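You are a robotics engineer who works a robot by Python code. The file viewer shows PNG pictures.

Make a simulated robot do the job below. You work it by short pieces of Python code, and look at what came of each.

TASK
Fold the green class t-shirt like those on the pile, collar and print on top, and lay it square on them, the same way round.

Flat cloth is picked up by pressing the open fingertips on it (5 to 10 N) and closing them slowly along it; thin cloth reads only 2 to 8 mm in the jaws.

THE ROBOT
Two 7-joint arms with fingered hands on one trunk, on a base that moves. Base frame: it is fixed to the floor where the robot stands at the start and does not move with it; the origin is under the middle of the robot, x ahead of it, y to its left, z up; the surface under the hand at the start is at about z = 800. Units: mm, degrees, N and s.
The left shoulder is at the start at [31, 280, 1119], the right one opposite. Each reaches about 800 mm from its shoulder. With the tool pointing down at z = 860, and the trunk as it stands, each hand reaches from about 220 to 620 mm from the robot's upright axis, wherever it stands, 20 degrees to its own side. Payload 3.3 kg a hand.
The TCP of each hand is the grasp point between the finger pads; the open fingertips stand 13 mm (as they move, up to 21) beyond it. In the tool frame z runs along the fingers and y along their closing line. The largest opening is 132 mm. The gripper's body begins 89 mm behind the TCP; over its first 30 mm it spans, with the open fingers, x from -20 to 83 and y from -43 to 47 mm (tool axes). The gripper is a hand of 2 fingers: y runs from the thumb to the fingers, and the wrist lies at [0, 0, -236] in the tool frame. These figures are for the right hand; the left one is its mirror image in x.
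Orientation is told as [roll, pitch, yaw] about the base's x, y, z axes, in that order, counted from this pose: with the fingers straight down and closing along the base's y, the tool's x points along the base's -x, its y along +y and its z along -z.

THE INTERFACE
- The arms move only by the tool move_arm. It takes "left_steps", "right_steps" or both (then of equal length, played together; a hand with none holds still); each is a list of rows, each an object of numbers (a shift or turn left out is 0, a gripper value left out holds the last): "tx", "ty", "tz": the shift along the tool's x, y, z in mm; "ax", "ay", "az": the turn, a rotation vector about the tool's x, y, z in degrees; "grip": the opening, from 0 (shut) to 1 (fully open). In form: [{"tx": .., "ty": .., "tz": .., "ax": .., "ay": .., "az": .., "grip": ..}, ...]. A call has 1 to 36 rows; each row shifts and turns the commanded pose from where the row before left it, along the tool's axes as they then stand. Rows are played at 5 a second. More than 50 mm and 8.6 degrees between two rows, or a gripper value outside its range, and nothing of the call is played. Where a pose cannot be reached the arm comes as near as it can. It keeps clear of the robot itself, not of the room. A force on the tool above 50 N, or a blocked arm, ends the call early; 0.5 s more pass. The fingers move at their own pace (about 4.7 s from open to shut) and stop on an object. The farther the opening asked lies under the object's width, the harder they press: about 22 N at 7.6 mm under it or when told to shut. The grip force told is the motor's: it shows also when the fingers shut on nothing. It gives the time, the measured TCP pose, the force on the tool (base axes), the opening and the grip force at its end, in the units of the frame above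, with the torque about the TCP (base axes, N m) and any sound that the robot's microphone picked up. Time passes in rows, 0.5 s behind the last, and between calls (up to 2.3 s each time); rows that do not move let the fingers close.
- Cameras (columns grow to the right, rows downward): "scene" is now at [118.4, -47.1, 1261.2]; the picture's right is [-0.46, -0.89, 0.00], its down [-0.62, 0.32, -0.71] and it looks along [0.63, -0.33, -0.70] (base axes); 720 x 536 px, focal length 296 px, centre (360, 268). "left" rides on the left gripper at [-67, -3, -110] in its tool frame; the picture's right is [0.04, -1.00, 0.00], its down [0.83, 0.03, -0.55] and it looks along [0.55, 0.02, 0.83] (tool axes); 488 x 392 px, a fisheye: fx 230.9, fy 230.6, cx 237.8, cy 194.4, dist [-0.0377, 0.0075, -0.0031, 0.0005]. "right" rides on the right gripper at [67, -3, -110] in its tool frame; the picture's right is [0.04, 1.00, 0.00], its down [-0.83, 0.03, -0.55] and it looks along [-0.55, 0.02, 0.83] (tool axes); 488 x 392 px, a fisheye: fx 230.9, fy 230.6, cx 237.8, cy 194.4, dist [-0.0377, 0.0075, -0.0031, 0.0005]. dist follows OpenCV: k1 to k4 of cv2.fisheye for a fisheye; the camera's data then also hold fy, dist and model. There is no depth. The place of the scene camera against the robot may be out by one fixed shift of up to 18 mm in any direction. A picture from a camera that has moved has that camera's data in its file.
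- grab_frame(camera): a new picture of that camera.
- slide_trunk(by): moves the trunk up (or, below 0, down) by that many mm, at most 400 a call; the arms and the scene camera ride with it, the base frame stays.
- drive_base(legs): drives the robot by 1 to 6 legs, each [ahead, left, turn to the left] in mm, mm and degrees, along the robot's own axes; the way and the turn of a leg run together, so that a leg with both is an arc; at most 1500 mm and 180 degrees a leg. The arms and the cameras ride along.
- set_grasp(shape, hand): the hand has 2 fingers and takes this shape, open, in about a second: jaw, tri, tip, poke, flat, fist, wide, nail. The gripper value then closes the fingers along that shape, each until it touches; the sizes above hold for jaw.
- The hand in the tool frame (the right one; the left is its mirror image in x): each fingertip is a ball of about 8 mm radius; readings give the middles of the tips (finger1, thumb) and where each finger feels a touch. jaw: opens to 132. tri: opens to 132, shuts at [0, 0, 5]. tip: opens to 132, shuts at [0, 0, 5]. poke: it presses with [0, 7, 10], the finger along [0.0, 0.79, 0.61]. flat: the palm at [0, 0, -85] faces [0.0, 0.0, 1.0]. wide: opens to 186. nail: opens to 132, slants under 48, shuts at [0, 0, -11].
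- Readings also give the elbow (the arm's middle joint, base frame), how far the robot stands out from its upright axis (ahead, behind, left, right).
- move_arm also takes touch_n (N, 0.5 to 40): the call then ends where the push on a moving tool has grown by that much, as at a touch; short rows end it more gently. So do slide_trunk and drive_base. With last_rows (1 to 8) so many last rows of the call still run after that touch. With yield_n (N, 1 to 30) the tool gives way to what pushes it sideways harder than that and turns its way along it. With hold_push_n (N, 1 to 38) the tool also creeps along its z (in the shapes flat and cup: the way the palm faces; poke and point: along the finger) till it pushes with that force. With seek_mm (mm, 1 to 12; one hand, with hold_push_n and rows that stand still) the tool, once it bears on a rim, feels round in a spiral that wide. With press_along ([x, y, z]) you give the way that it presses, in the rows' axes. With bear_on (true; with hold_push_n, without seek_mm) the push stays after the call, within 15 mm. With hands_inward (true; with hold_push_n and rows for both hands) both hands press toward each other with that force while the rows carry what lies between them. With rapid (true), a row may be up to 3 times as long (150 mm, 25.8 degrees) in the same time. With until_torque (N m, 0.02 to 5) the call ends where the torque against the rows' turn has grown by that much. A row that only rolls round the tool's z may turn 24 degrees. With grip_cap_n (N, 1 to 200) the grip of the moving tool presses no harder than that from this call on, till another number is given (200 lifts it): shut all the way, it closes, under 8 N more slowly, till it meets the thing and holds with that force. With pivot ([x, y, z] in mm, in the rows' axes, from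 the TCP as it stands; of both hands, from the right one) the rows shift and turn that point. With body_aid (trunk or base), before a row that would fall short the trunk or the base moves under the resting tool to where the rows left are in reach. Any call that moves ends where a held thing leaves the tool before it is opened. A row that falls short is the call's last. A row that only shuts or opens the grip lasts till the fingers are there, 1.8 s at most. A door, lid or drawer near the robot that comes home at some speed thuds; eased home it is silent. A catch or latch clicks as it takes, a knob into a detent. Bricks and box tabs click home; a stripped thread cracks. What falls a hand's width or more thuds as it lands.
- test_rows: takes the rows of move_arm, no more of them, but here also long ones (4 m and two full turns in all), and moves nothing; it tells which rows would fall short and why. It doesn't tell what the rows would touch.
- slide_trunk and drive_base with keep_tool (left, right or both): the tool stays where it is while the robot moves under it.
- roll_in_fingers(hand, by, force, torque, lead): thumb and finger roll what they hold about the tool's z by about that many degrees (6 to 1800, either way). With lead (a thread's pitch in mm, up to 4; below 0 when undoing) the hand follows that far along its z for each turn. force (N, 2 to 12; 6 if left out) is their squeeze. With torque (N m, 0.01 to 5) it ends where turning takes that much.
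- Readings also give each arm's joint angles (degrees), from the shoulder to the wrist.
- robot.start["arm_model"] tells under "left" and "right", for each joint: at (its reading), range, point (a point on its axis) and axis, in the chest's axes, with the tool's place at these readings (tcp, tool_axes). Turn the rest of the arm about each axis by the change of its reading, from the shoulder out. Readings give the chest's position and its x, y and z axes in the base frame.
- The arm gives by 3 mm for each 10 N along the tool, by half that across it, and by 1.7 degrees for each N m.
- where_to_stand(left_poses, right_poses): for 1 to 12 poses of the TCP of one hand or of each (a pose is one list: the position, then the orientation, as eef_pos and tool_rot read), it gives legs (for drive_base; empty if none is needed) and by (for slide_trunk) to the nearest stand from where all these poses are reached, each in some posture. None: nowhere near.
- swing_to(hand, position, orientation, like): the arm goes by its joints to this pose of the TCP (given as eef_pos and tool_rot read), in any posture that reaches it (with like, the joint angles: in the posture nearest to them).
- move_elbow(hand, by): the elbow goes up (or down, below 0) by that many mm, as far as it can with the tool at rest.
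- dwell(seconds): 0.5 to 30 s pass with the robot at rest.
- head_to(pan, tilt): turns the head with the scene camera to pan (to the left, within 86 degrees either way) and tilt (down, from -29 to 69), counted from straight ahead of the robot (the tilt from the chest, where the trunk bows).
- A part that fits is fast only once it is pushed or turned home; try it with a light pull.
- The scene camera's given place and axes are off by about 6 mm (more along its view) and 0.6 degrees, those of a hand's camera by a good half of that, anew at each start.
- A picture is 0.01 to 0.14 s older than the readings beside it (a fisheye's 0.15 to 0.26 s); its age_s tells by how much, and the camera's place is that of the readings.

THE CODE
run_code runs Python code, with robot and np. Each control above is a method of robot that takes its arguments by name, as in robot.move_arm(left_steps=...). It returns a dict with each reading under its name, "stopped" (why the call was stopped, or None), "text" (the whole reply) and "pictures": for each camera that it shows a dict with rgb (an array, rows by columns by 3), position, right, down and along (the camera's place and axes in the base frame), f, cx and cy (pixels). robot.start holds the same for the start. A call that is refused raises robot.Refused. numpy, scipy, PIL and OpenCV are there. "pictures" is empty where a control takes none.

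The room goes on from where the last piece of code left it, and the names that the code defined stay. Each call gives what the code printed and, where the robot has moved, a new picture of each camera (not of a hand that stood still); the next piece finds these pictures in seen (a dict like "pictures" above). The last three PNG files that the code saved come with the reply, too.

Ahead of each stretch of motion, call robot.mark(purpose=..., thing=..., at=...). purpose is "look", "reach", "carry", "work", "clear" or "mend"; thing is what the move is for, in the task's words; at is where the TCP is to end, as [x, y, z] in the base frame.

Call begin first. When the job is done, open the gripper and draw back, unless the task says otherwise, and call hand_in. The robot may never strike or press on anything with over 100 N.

Request:
begin()

```text
The code runs in /workdir/runs/start0.
clock: 0.0
left_eef_pos: [347.2, 11.1, 1029.3]
left_tool_rot: [0.1, 0.0, 0.0]
left_contact_force: [0.0, 0.0, 0.0]
left_ft_torque: [0.0, 0.0, 0.0]
left_width: 131.9
left_grasp_force: 0.0
left_shape: jaw
left_fingertips: [[0.0, 74.9, 4.6], [-0.2, -75.0, 5.6]]
left_joint angles: [143.0, -10.4, -109.4, 79.9, -69.8, 53.1, -88.5]
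left_elbow: [219.0, 201.0, 1328.0]
right_eef_pos: [369.2, -296.3, 1125.1]
right_tool_rot: [0.0, 0.2, -0.1]
right_contact_force: [0.0, 0.0, 0.0]
right_ft_torque: [0.0, 0.0, 0.0]
right_width: 131.9
right_grasp_force: 0.0
right_shape: jaw
right_fingertips: [[-0.4, 74.2, 5.4], [-0.8, -74.7, 4.7]]
right_joint angles: [162.3, 16.1, -143.1, 84.9, -83.9, 65.0, 39.1]
right_elbow: [152.0, -345.0, 1377.0]
trunk travel left (down, up): [-401.0, 360.0]
robot x, y, heading: [-1.9, 2.3, 0.0]
stands out: [440.0, 280.0, 340.0, 420.0]
chest position: [14.7, -1.4, 1118.9]
chest axes: [[0.9985, 0.0001, -0.0551], [0.0, 1.0, 0.0012], [0.0551, -0.0012, 0.9985]]
head pan, tilt: [-27.4, 44.2]
at 0 s; pictures: scene, right, left
```

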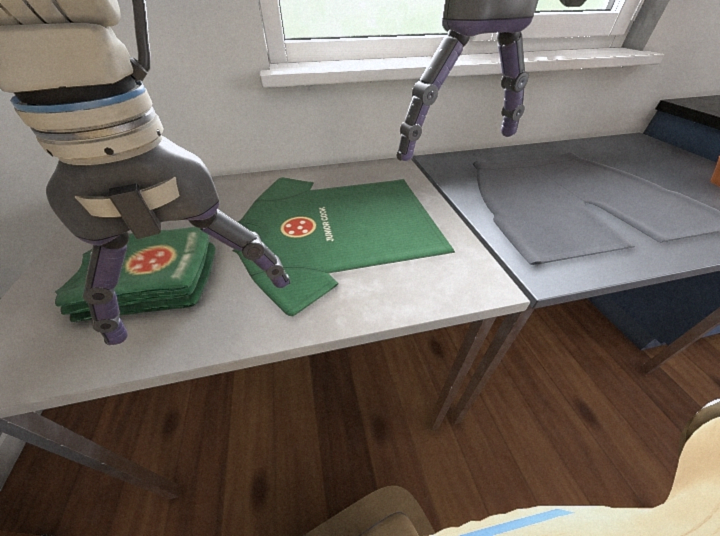

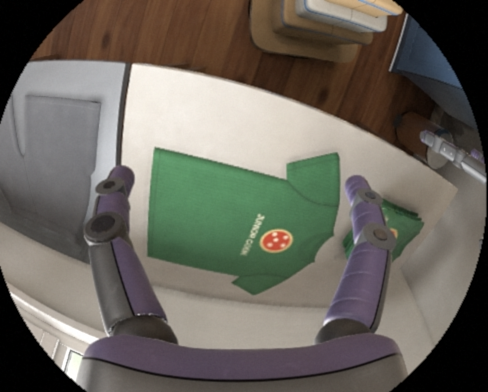

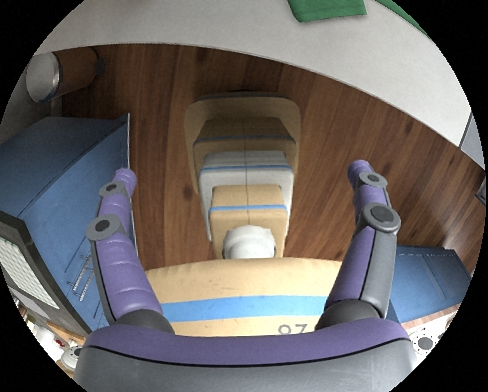

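```python
import numpy as np, cv2, json
from PIL import Image
s=robot.start
print(s.keys())
for k,v in s['pictures'].items():
    print(k,{a:(b if a!='rgb' else b.shape) for a,b in v.items()})
print(json.dumps(s['arm_model'],default=str))
print(s['text'])
def save(name,rgb,box=None,z=2):
    im=Image.fromarray(rgb)
    if box: im=im.crop(box)
    im=im.resize((int(im.width*z),int(im.height*z)),Image.LANCZOS); im.save(name)
save('a.png',s['pictures']['scene']['rgb'],(0,120,540,420),3)
save('b.png',s['pictures']['right']['rgb'],(100,100,470,330),4)
```

```text
dict_keys(['stopped', 'text', 'clock', 'left_eef_pos', 'left_tool_rot', 'left_contact_force', 'left_ft_torque', 'left_width', 'left_grasp_force', 'left_shape', 'left_fingertips', 'left_joint angles', 'left_elbow', 'right_eef_pos', 'right_tool_rot', 'right_contact_force', 'right_ft_torque', 'right_width', 'right_grasp_force', 'right_shape', 'right_fingertips', 'right_joint angles', 'right_elbow', 'trunk travel left (down, up)', 'robot x, y, heading', 'stands out', 'chest position', 'chest axes', 'head pan, tilt', 'pictures', 'arm_model'])
scene {'position': array([ 118.4,  -47.1, 1261.2]), 'right': array([-4.605e-01, -8.876e-01,  5.000e-04]), 'down': array([-0.6217,  0.3222, -0.7139]), 'along': array([ 0.6336, -0.3291, -0.7002]), 'f': 295.6, 'cx': 360.0, 'cy': 268.0, 'age_s': 0.041, 'rgb': (536, 720, 3)}
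right {'position': array([ 302. , -298.6, 1235.7]), 'right': array([-0.0396,  0.9992,  0.0021]), 'down': array([0.8343, 0.0319, 0.5504]), 'along': array([ 0.5499,  0.0236, -0.8349]), 'f': 230.9, 'cx': 237.8, 'cy': 194.4, 'fy': 230.6, 'dist': array([-0.0377,  0.0075, -0.0031,  0.0005]), 'model': 'fisheye', 'age_s': 0.173, 'rgb': (392, 488, 3)}
left {'position': array([ 414.7,    8.6, 1139.3]), 'right': array([-0.0399, -0.9992, -0.0033]), 'down': array([-0.8326,  0.0314,  0.553 ]), 'along': array([-0.5525,  0.0248, -0.8332]), 'f': 230.9, 'cx': 237.8, 'cy': 194.4, 'fy': 230.6, 'dist': array([-0.0377,  0.0075, -0.0031,  0.0005]), 'model': 'fisheye', 'age_s': 0.17, 'rgb': (392, 488, 3)}
{"left": {"at": [142.96, -10.44, -109.42, 79.93, -69.75, 53.11, -88.49], "range": [[-66.0, 170.0], [-23.0, 147.0], [-147.0, 147.0], [2.0, 144.0], [-84.0, 84.0], [-115.0, 115.0], [-172.0, 172.0]], "point": [[16.2, 215.5, 0.5], [16.2, 281.6, 0.5], [67.7, 265.8, 69.2], [192.5, 202.8, 220.2], [260.5, 15.2, 205.8], [319.5, 13.8, 166.7], [322.7, 13.7, 111.8]], "axis": [[-0.0001, -1.0, 0.0012], [-0.8002, 0.0008, 0.5997], [-0.5898, 0.1802, -0.7872], [0.7909, 0.3262, -0.5178], [-0.5521, 0.0152, -0.8337], [0.0259, 0.9997, 0.0011], [-0.0588, 0.0005, 0.9983]], "slides": [false, false, false, false, false, false, false], "tcp": [333.3, 13.6, -69.3], "tool_axes": [[-0.9983, -0.0004, -0.0588], [-0.0004, 1.0, -0.0005], [0.0588, -0.0005, -0.9983]]}, "right": {"at": [162.33, 16.08, -143.06, 84.89, -83.85, 65.02, 39.13], "range": [[-66.0, 170.0], [-23.0, 147.0], [-147.0, 147.0], [2.0, 144.0], [-84.0, 84.0], [-115.0, 115.0], [-172.0, 172.0]], "point": [[16.1, -212.8, 1.1], [16.1, -278.9, 1.1], [41.3, -303.0, 81.2], [123.1, -342.9, 265.8], [294.6, -243.1, 291.9], [336.5, -293.0, 264.4], [339.6, -293.1, 209.5]], "axis":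 [[-0.0001, -1.0, 0.0012], [0.9539, -0.0004, -0.3003], [0.2885, -0.2759, 0.9169], [-0.5067, 0.7685, 0.3907], [0.2149, -0.3263, 0.9205], [0.7759, 0.6295, 0.0419], [0.0557, -0.0021, -0.9984]], "slides": [false, false, false, false, false, false, false], "tcp": [349.7, -293.5, 28.4], "tool_axes": [[-0.9984, 0.0021, -0.0557], [0.0022, 1.0, -0.002], [0.0557, -0.0021, -0.9984]]}}
clock: 0.0
left_eef_pos: [347.2, 11.1, 1029.3]
left_tool_rot: [0.1, 0.0, 0.0]
left_contact_force: [0.0, 0.0, 0.0]
left_ft_torque: [0.0, 0.0, 0.0]
left_width: 131.9
left_grasp_force: 0.0
left_shape: jaw
left_fingertips: [[0.0, 74.9, 4.6], [-0.2, -75.0, 5.6]]
left_joint angles: [143.0, -10.4, -109.4, 79.9, -69.8, 53.1, -88.5]
left_elbow: [219.0, 201.0, 1328.0]
right_eef_pos: [369.2, -296.3, 1125.1]
right_tool_rot: [0.0, 0.2, -0.1]
right_contact_force: [0.0, 0.0, 0.0]
right_ft_torque: [0.0, 0.0, 0.0]
right_width: 131.9
right_grasp_force: 0.0
right_shape: jaw
right_fingertips: [[-0.4, 74.2, 5.4], [-0.8, -74.7, 4.7]]
right_joint angles: [162.3, 16.1, -143.1, 84.9, -83.9, 65.0, 39.1]
right_elbow: [152.0, -345.0, 1377.0]
trunk travel left (down, up): [-401.0, 360.0]
robot x, y, heading: [-1.9, 2.3, 0.0]
stands out: [440.0, 280.0, 340.0, 420.0]
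chest position: [14.7, -1.4, 1118.9]
chest axes: [[0.9985, 0.0001, -0.0551], [0.0, 1.0, 0.0012], [0.0551, -0.0012, 0.9985]]
head pan, tilt: [-27.4, 44.2]
at 0 s; pictures: a.png, b.png
```

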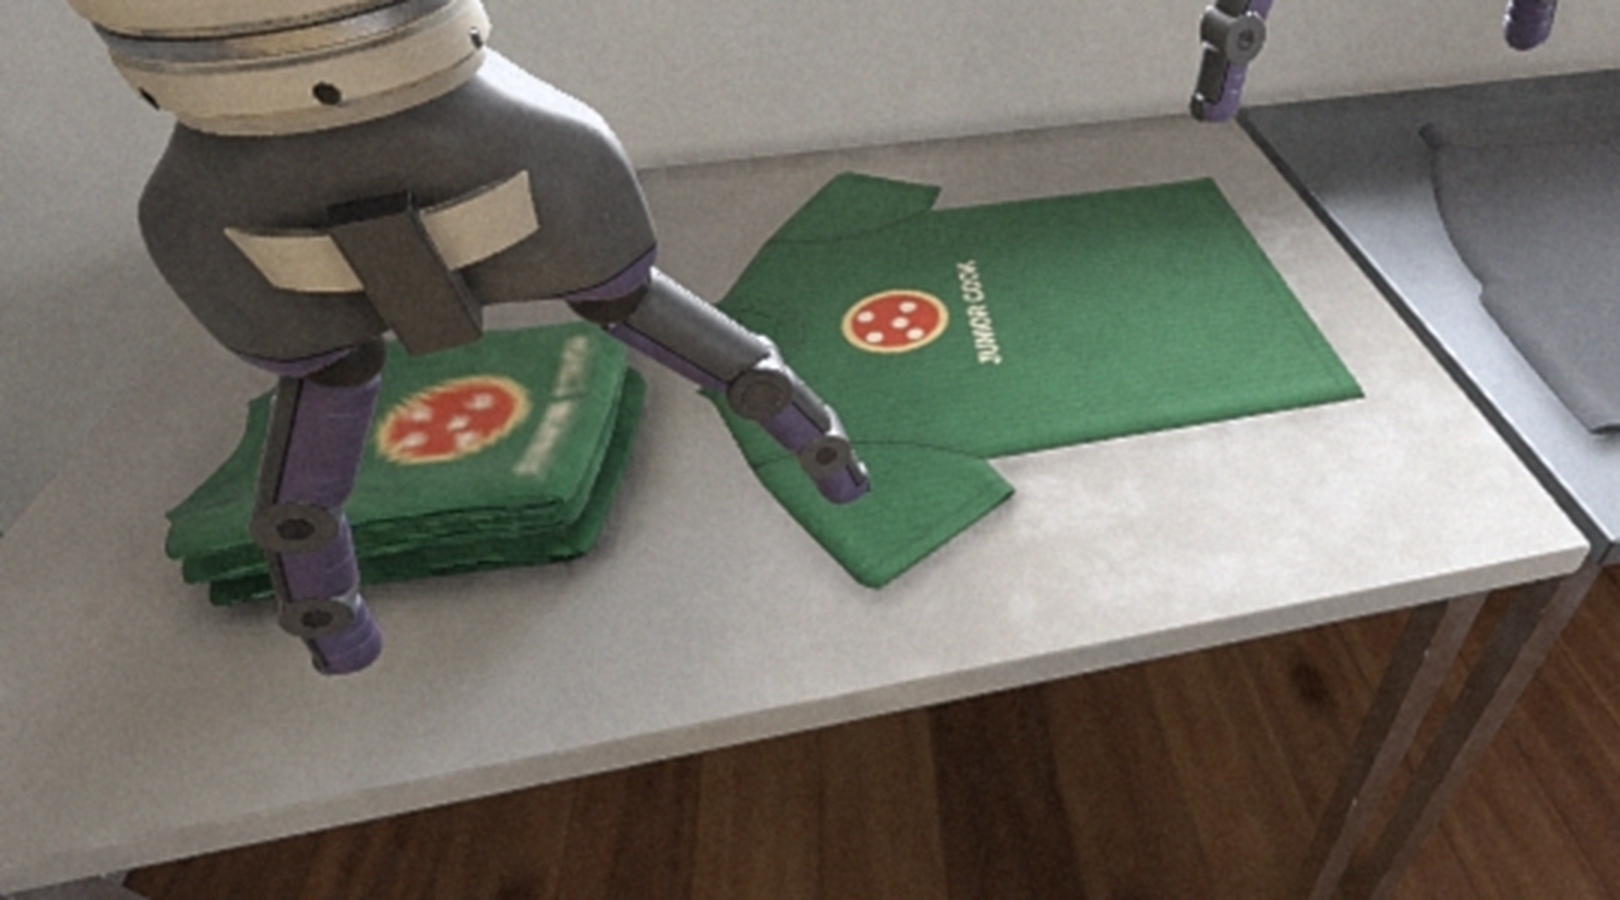

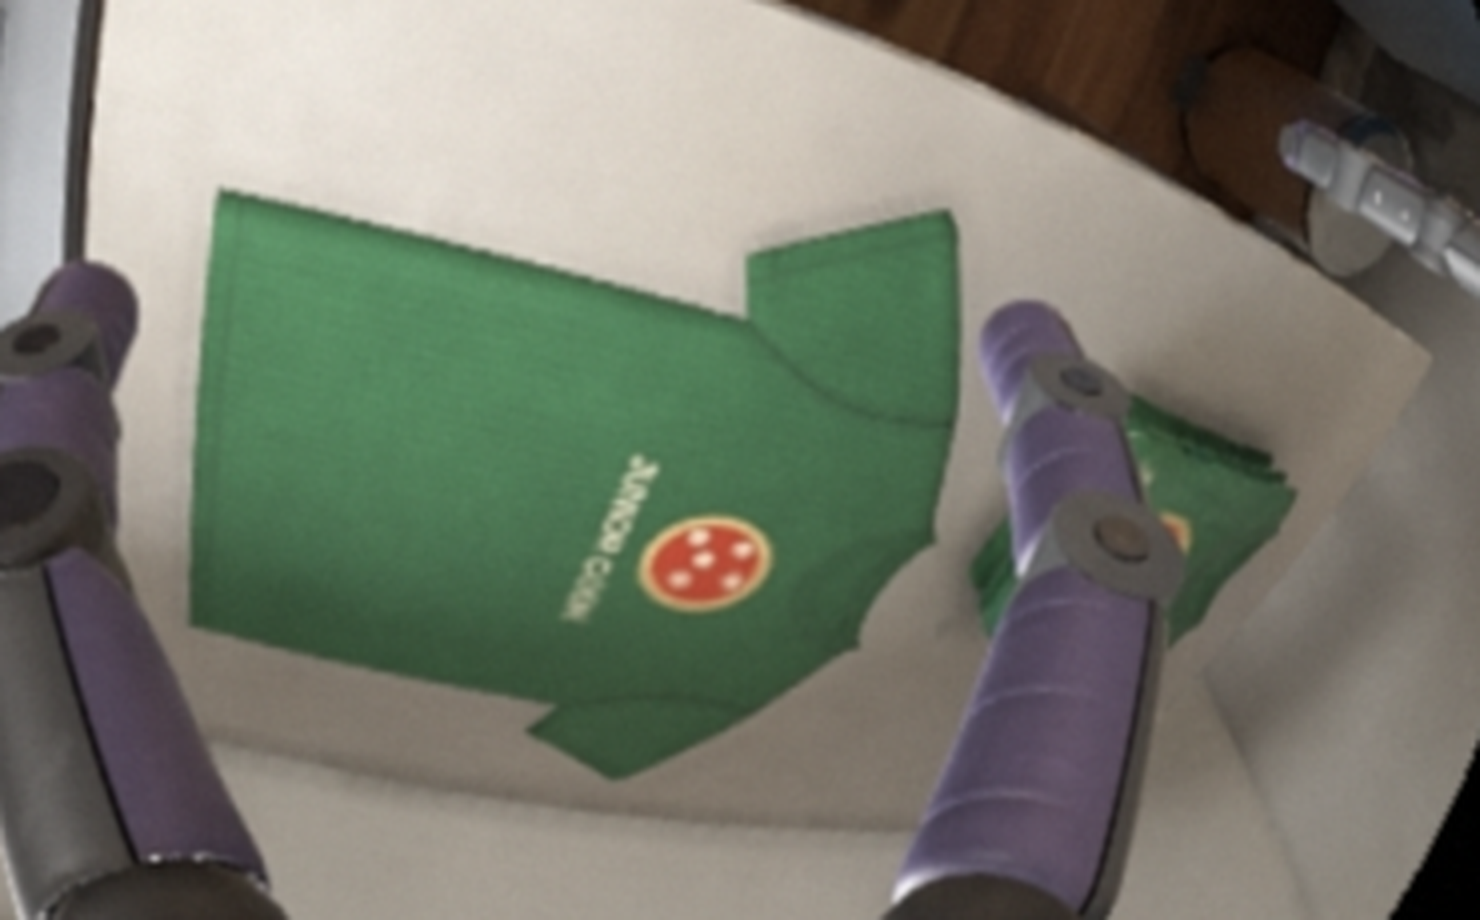

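```python
from PIL import ImageDraw
def ray(c,u,v):
    if c.get('model')=='fisheye':
        x=(u-c['cx'])/c['f']; y=(v-c['cy'])/c['fy']; td=np.hypot(x,y); t=td; k=c['dist']
        for _ in range(20): t=td/(1+k[0]*t**2+k[1]*t**4+k[2]*t**6+k[3]*t**8)
        d=np.array([np.sin(t)*x/td,np.sin(t)*y/td,np.cos(t)])
    else:
        d=np.array([(u-c['cx'])/c['f'],(v-c['cy'])/c['f'],1.])
    w=d[0]*np.array(c['right'])+d[1]*np.array(c['down'])+d[2]*np.array(c['along'])
    return w/np.linalg.norm(w)
def proj(c,P):
    P=np.asarray(P,float); d=P-np.array(c['position'])
    X=d@np.array(c['right']);Y=d@np.array(c['down']);Z=d@np.array(c['along'])
    if c.get('model')=='fisheye':
        r=np.hypot(X,Y)+1e-9; t=np.arctan2(r,Z); k=c['dist']; td=t*(1+k[0]*t**2+k[1]*t**4+k[2]*t**6+k[3]*t**8)
        return np.stack([c['cx']+c['f']*td*X/r,c['cy']+c['fy']*td*Y/r],-1)
    Z=np.where(Z<1,1e-3,Z)
    return np.stack([c['cx']+c['f']*X/Z,c['cy']+c['f']*Y/Z],-1)
def hit(c,u,v,z):
    d=ray(c,u,v);p=np.array(c['position']);return p+d*(z-p[2])/d[2]
def tri(obs):
    A=np.zeros((3,3));b=np.zeros(3)
    for c,u,v in obs:
        d=ray(c,u,v);M=np.eye(3)-np.outer(d,d);A+=M;b+=M@np.array(c['position'])
    P=np.linalg.solve(A,b)
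    return P,[float(np.linalg.norm(np.cross(P-c['position'],ray(c,u,v)))) for c,u,v in obs]
def top(c,z,xr=(250,950),yr=(-600,500),s=1.3,name=None,grid=50):
    # image: up=+x, left=+y
    H=int((xr[1]-xr[0])*s);W=int((yr[1]-yr[0])*s)
    X=xr[1]-np.arange(H)/s;Y=yr[1]-np.arange(W)/s
    XX,YY=np.meshgrid(X,Y,indexing='ij')
    uv=proj(c,np.stack([XX,YY,np.full_like(XX,z)],-1)).astype(np.float32)
    o=cv2.remap(c['rgb'],uv[...,0],uv[...,1],cv2.INTER_CUBIC)
    if name:
        im=Image.fromarray(o);d=ImageDraw.Draw(im,'RGBA')
        for x in range(int(np.ceil(xr[0]/grid))*grid,int(xr[1]),grid):
            r=(xr[1]-x)*s;d.line([0,r,W,r],fill=(0,0,255,50));d.text((2,r),str(x),fill=(255,255,0,255))
        for y in range(int(np.ceil(yr[0]/grid))*grid,int(yr[1]),grid):
            q=(yr[1]-y)*s;d.line([q,0,q,H],fill=(0,0,255,50));d.text((q,2),str(y),fill=(255,255,0,255))
        im.save(name)
    return o
S0=robot.start['pictures']['scene'];R0=robot.start['pictures']['right'];L0=robot.start['pictures']['left']
sa=lambda u,v:(S0,u/3-.33,120+v/3-.33); rb=lambda u,v:(R0,100+u/4-.37,100+v/4-.37)
pairs={'hem near':((1363,397),(220,188)),'hem far':((1211,178),(190,624)),'slv near low':((1015,491),(747,256)),'slv near top':((875,590),(951,209)),'pit near':((990,458),(748,319)),
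'slv far low':((941,187),(527,731)),'slv far top':((846,171),(618,781)),'logo':((896,321),(705,563)),'collar near':((699,391),(936,541)),'pile corner':((168,517),(1297,490))}
for k,(a,b) in pairs.items():
    P,e=tri([sa(*a),rb(*b)]);print(k,P.round(1),np.round(e,1),hit(*sa(*a),800).round(0),hit(*rb(*b),800).round(0))
top(S0,800,name='a.png');top(R0,800,name='b.png')
```

```text
hem near [ 461.  -456.4  829.3] [2.8 2.8] [ 482. -486.  800.] [ 475. -466.  800.]
hem far [ 774.6 -530.7  839.6] [1. 1.] [ 834. -576.  800.] [ 823. -554.  800.]
slv near low [ 494.9 -192.8  824.8] [0.2 0.2] [ 516. -201.  800.] [ 507. -186.  800.]
slv near top [461.5 -85.  822. ] [0.3 0.3] [479. -87. 800.] [470. -74. 800.]
pit near [ 527.9 -188.7  829.1] [0.9 0.9] [ 554. -198.  800.] [ 545. -180.  800.]
slv far low [ 889.7 -293.5  831.6] [1.3 1.3] [ 949. -312.  800.] [ 933. -294.  800.]
slv far top [ 955.7 -218.4  836.2] [1.1 1.1] [1029. -233.  800.] [1013. -212.  800.]
logo [ 709.7 -184.6  824.9] [1.2 1.2] [ 746. -192.  800.] [ 733. -178.  800.]
collar near [696.2 -25.5 822.3] [2.1 2.1] [729. -23. 800.] [715. -13. 800.]
pile corner [612.8 237.7 892.5] [12.1 12.1] [761. 324. 800.] [679. 358. 800.]
at 0 s; pictures: a.png, b.png
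```

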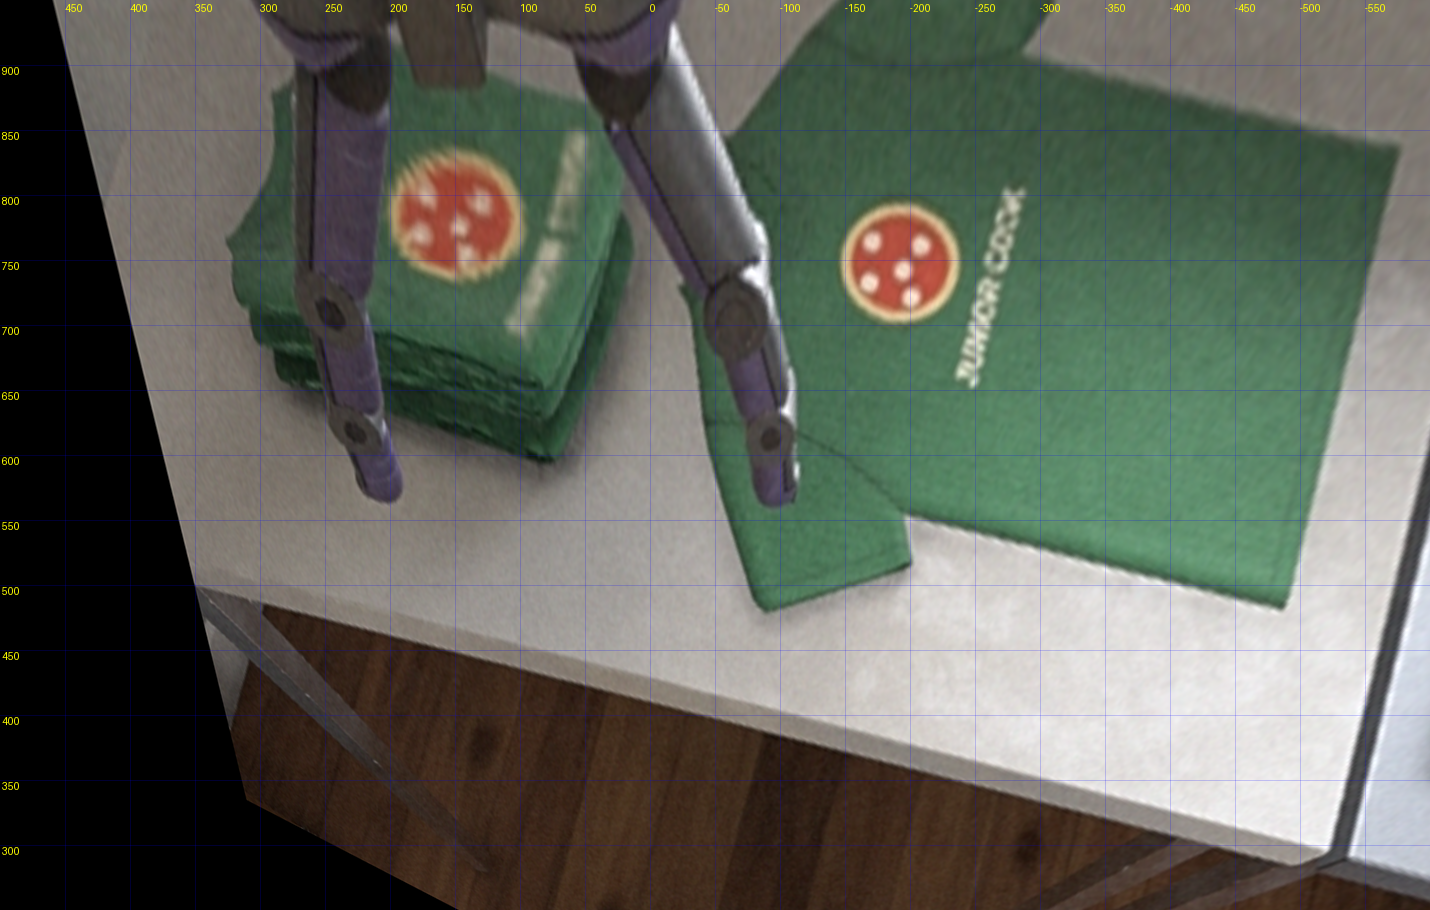

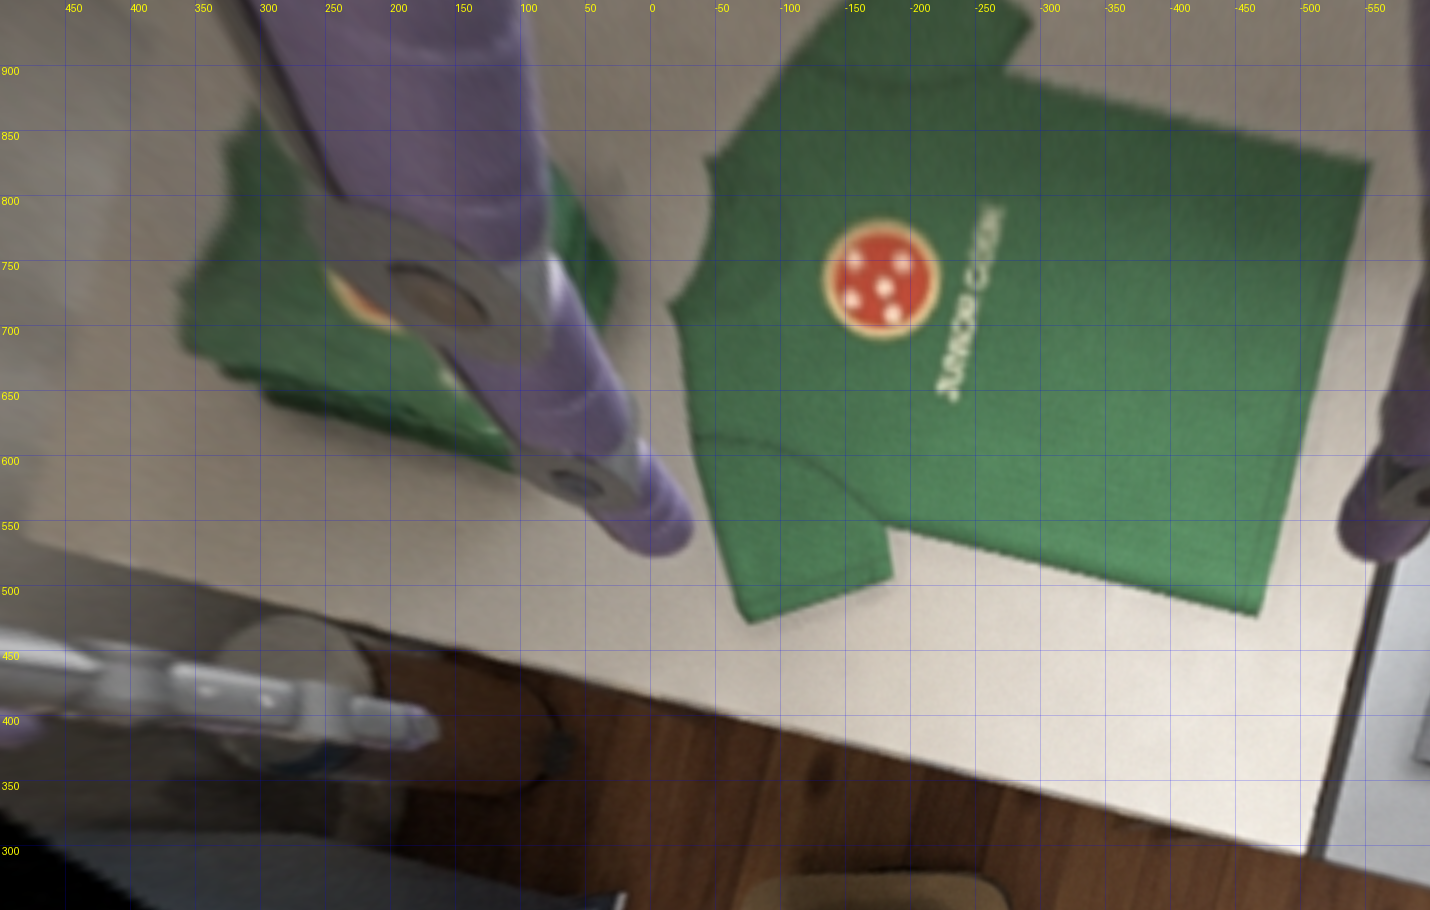

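```python
def grab(cam,n=4):
    fr=[]
    for i in range(n):
        r=robot.grab_frame(camera=cam)
        c=r['pictures'][cam] if 'pictures' in r else r
        fr.append(c['rgb'].astype(np.float32))
    c=dict(c);c['rgb']=np.clip(np.mean(fr,0),0,255).astype(np.uint8);return c
S0=grab('scene');L0=grab('left');R0=grab('right')
print(S0['position'],L0['position'],R0['position'])
save('a.png',L0['rgb'],(260,0,460,100),7)
g=lambda c:(255*(c['rgb']/255.)**0.65).astype(np.uint8)
save('b.png',g(S0),(40,205,240,345),7)
save('c.png',g(R0),(270,170,440,310),8)
```

```text
[ 118.4  -47.1 1261.2] [ 414.7    8.6 1139.3] [ 302.  -298.6 1235.7]
at 0 s; pictures: a.png, b.png, c.png
```

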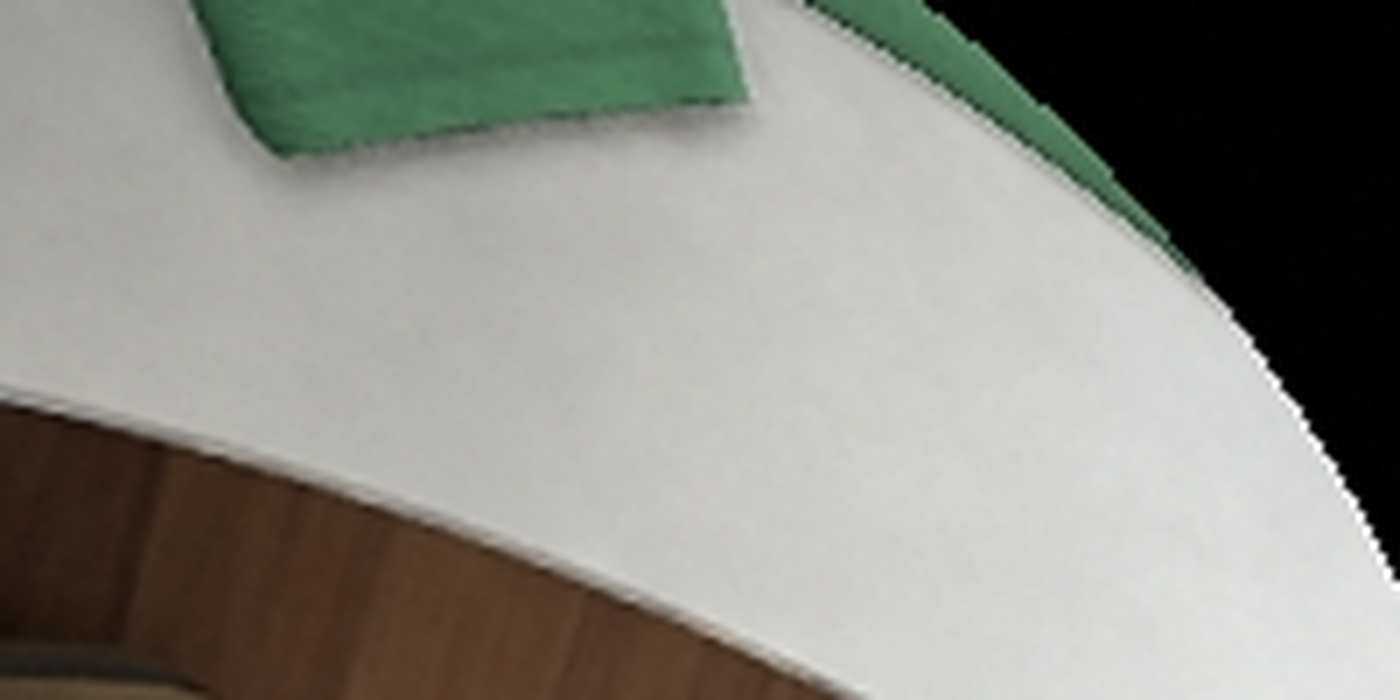

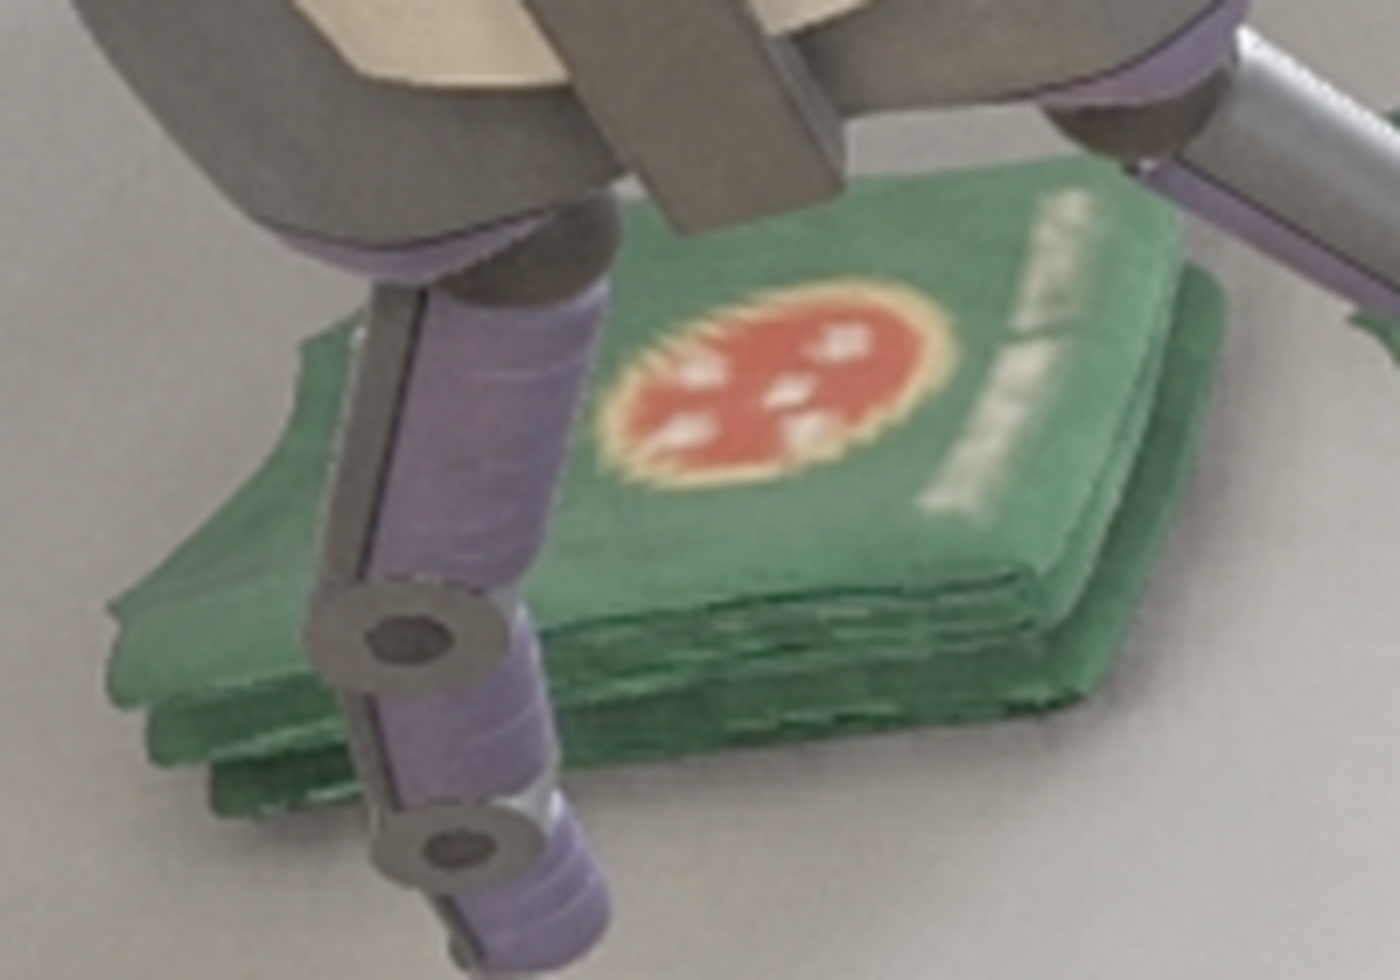

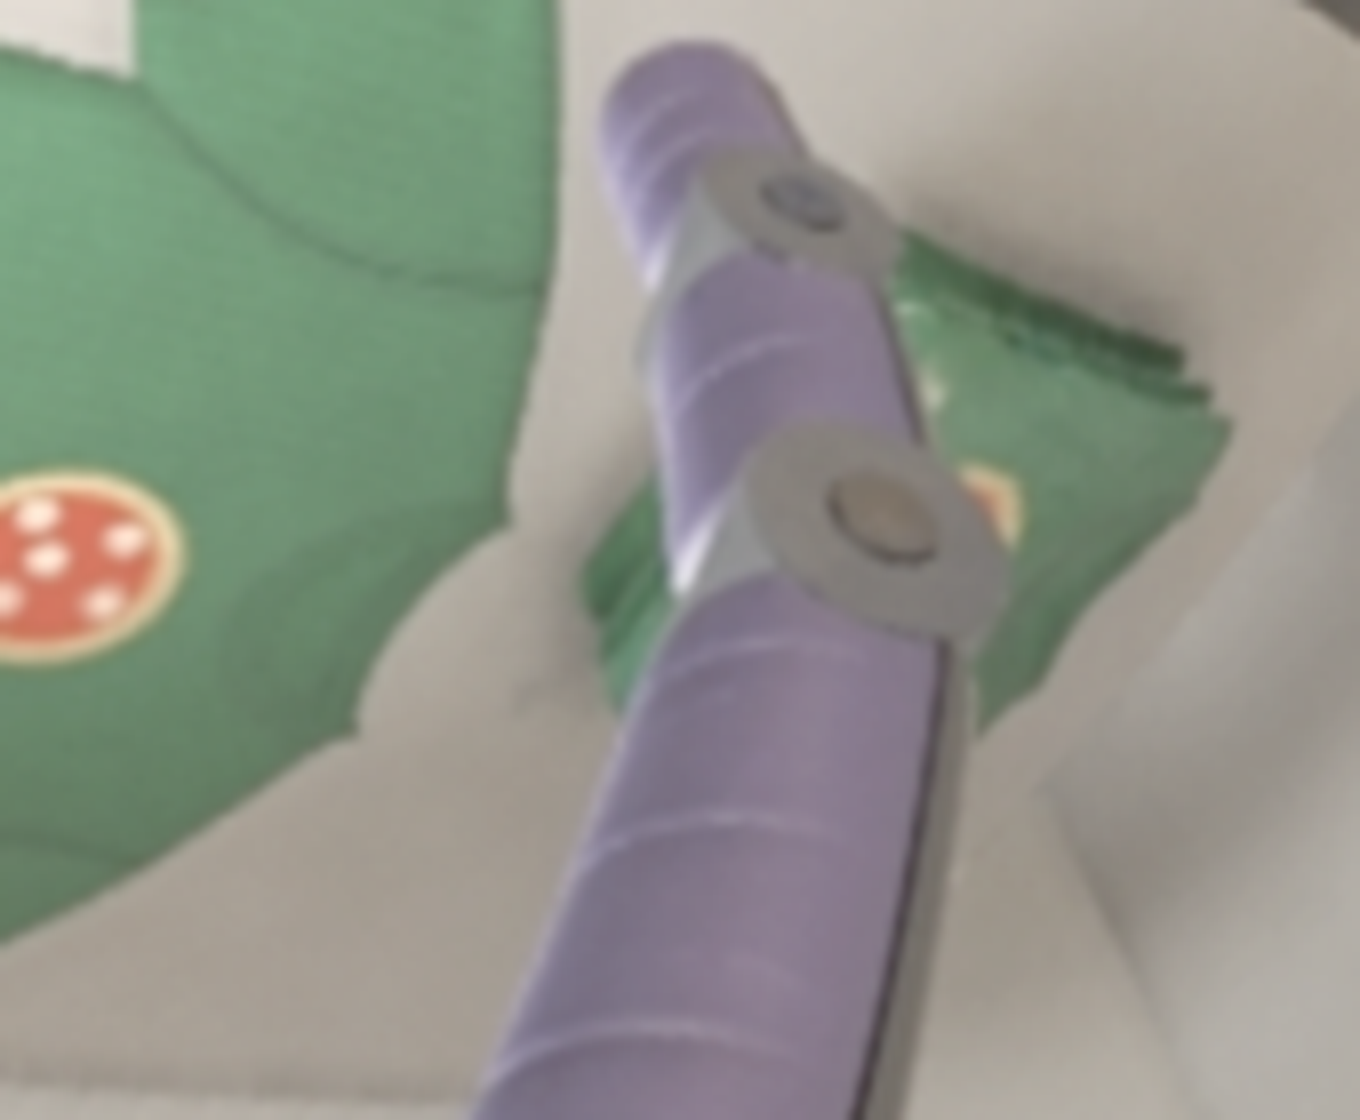

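```python
la=lambda u,v:(L0,260+u/7-.43,v/7-.43)
for nm,a,b,c in [('slv top',(283,160),(951,209),(875,590)),('slv low',(749,102),(747,256),(1015,491))]:
    P,e=tri([la(*a),rb(*b)]);print(nm,P.round(1),np.round(e,1), 'scene px',proj(S0,P).round(1),np.round(sa(*c)[1:],1))
# fingertips as check of scene camera
from scipy.spatial.transform import Rotation as Rot
RB=np.diag([-1.,1,-1])
def Rm(rpy): return Rot.from_euler('xyz',rpy,degrees=True).as_matrix()@RB
def rpy(R): return Rot.from_matrix(R@RB).as_euler('xyz',degrees=True)
im=Image.fromarray(S0['rgb']).resize((1440,1072),Image.LANCZOS);d=ImageDraw.Draw(im)
for h in('left','right'):
    for t in s[h+'_fingertips']:
        P=np.array(s[h+'_eef_pos'])+Rm(s[h+'_tool_rot'])@np.array(t);u,v=(proj(S0,P)+.5)*2
        rr=8*296/((P-S0['position'])@S0['along'])*2
        d.ellipse([u-rr,v-rr,u+rr,v+rr],outline='red');print(h,P.round(1),u/2,v/2)
im.save('a.png')
```

```text
slv top [472.1 -77.6 806.2] [4.7 4.7] scene px [287.3 318.8] [291.3 316.3]
slv low [ 509.2 -187.8  804.5] [4.2 4.2] scene px [333.4 286.2] [338.  283.3]
left [ 347.2   86.  1024.8] 112.61017510287573 345.4145811648468
left [ 347.4  -63.9 1023.6] 275.9530030570441 288.8889271892746
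right [ 369.7 -222.1 1119.7] 397.49077965575367 164.06552373322415
right [ 369.9 -371.  1120.4] 499.6849977694334 138.60842498128704
at 0 s; pictures: a.png
```

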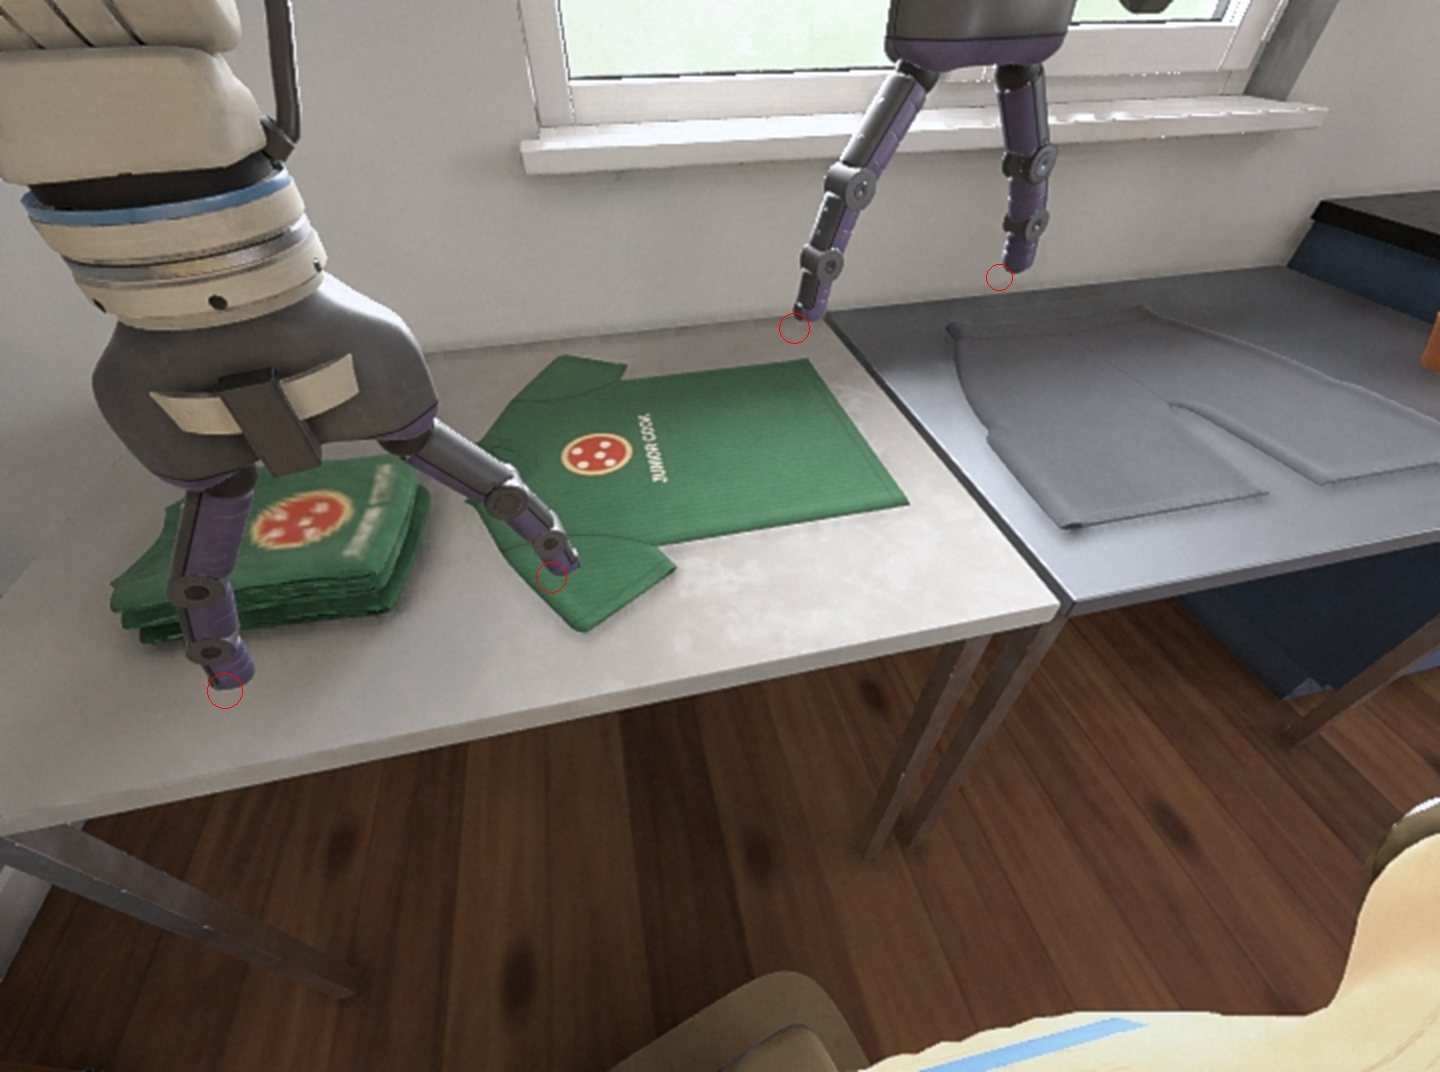

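```python
from scipy.optimize import least_squares
tips=[];
for h in('left','right'):
    for t in s[h+'_fingertips']: tips.append(np.array(s[h+'_eef_pos'])+Rm(s[h+'_tool_rot'])@np.array(t))
tpx=np.array([(231,667),(563,558),(812,305),(1018,256)])/2-.25
def corr(c,p):
    c=dict(c);M=np.stack([c['right'],c['down'],c['along']],1)
    M2=M@Rot.from_rotvec(p[3:6],degrees=True).as_matrix()
    c['position']=np.array(c['position'])+(p[:3] if c.get('model')!='fisheye' else M@p[:3])
    c['right'],c['down'],c['along']=M2.T;return c
keys=[k for k in pairs if k!='pile corner']
def res(p):
    Sc=corr(S0,p[:6]);Rc=corr(R0,p[6:12]);Lc=corr(L0,p[12:18]);z=p[18]
    r=list(((proj(Sc,np.array(tips))-tpx)/1.0).ravel())
    for k in keys:
        a,b=pairs[k];P=hit(Rc,*rb(*b)[1:],z);r+=list((proj(Sc,P)-np.array(sa(*a)[1:]))/0.8)
    for a,b in[((283,160),(951,209)),((749,102),(747,256))]:
        P=hit(Rc,*rb(*b)[1:],z);r+=list((proj(Lc,P)-np.array(la(*a)[1:]))/1.0)
    r+=list(p[:3]/12)+list(p[3:6]/.5)+list(p[6:9]/2.5)+list(p[9:12]/.3)+list(p[12:15]/2.5)+list(p[15:18]/.3)+[(z-805)/8]
    return np.array(r)
o=least_squares(res,np.r_[np.zeros(18),805]);pc=o.x;print(pc.round(2),o.cost);print(o.fun.round(1))
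Sc=corr(S0,pc[:6]);Rc=corr(R0,pc[6:12])
TH=-14.0
def setT(th):
    global U,V
    U=np.array([np.cos(np.radians(th)),np.sin(np.radians(th)),0]);V=np.array([-U[1],U[0],0])
setT(TH)
uv=lambda P:np.array([P@U,P@V,P[2]])
xyz=lambda u,v,z:u*U+v*V+np.array([0,0,z])
for k in keys:
    a,b=pairs[k];print(k,uv(hit(Sc,*sa(*a)[1:],pc[18])).round(0),uv(hit(Rc,*rb(*b)[1:],pc[18])).round(0))
def topT(c,z,ur=(350,1100),vr=(-500,600),s=1.3,name=None,grid=50,gam=1,marks=()):
    H=int((ur[1]-ur[0])*s);W=int((vr[1]-vr[0])*s)
    A,B=np.meshgrid(ur[1]-np.arange(H)/s,vr[1]-np.arange(W)/s,indexing='ij')
    P=A[...,None]*U+B[...,None]*V+np.array([0,0,z]);q=proj(c,P).astype(np.float32)
    o=cv2.remap(c['rgb'],q[...,0],q[...,1],cv2.INTER_CUBIC)
    if gam!=1:o=(255*(o/255.)**gam).astype(np.uint8)
    if name:
        im=Image.fromarray(o);d=ImageDraw.Draw(im,'RGBA')
        for x in range(int(np.ceil(ur[0]/grid))*grid,int(ur[1]),grid):
            r=(ur[1]-x)*s;d.line([0,r,W,r],fill=(0,0,255,50));d.text((2,r),str(x),fill=(255,255,0,255))
        for y in range(int(np.ceil(vr[0]/grid))*grid,int(vr[1]),grid):
            q=(vr[1]-y)*s;d.line([q,0,q,H],fill=(0,0,255,50));d.text((q,2),str(y),fill=(255,255,0,255))
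        for (a,b) in marks:
            r=(ur[1]-a)*s;q=(vr[1]-b)*s;d.ellipse([q-3,r-3,q+3,r+3],outline=(255,0,255,255))
        im.save(name)
    return o
topT(Sc,pc[18],name='a.png',gam=.8);topT(Rc,pc[18],name='b.png',gam=.8);topT(Sc,860,(500,900),(150,550),3,name='c.png',gam=.7)
```

```text
[-4.8000e-01  8.1400e+00 -1.3090e+01  3.5000e-01 -1.9000e-01 -2.0000e-01
 -1.3400e+00  7.1000e-01  1.5300e+00 -1.2000e-01 -1.0000e-01  2.0000e-02
 -1.2600e+00  2.2700e+00  2.3600e+00 -2.8000e-01 -1.4000e-01  1.0000e-02
  8.0138e+02] 7.98595996455448
[ 0.   0.4  0.2 -0.1 -0.  -0.3 -0.1  0.5  0.5 -0.2  0.2 -0.1  0.2 -0.1
 -0.1 -0.1 -1.8  0.2  0.3  0.1 -1.4  0.3  0.9 -0.4  0.9 -0.3 -0.6  0.6
  0.2  0.3 -0.   0.7 -1.1  0.7 -0.4 -0.4 -0.5  0.3  0.6 -0.4 -0.3  0.1
 -0.5  0.9  0.9 -0.9 -0.5  0.  -0.5]
hem near [ 575. -337.  801.] [ 576. -338.  801.]
hem far [ 934. -339.  801.] [ 934. -340.  801.]
slv near low [539. -60. 801.] [539. -60. 801.]
slv near top [476.  39. 801.] [476.  39. 801.]
pit near [574. -48. 801.] [575. -45. 801.]
slv far low [979. -61. 801.] [978. -61. 801.]
slv far top [1037.   34.  801.] [1036.   37.  801.]
logo [755.   4. 801.] [756.   2. 801.]
collar near [698. 159. 801.] [698. 158. 801.]
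at 0 s; pictures: a.png, b.png, c.png
```

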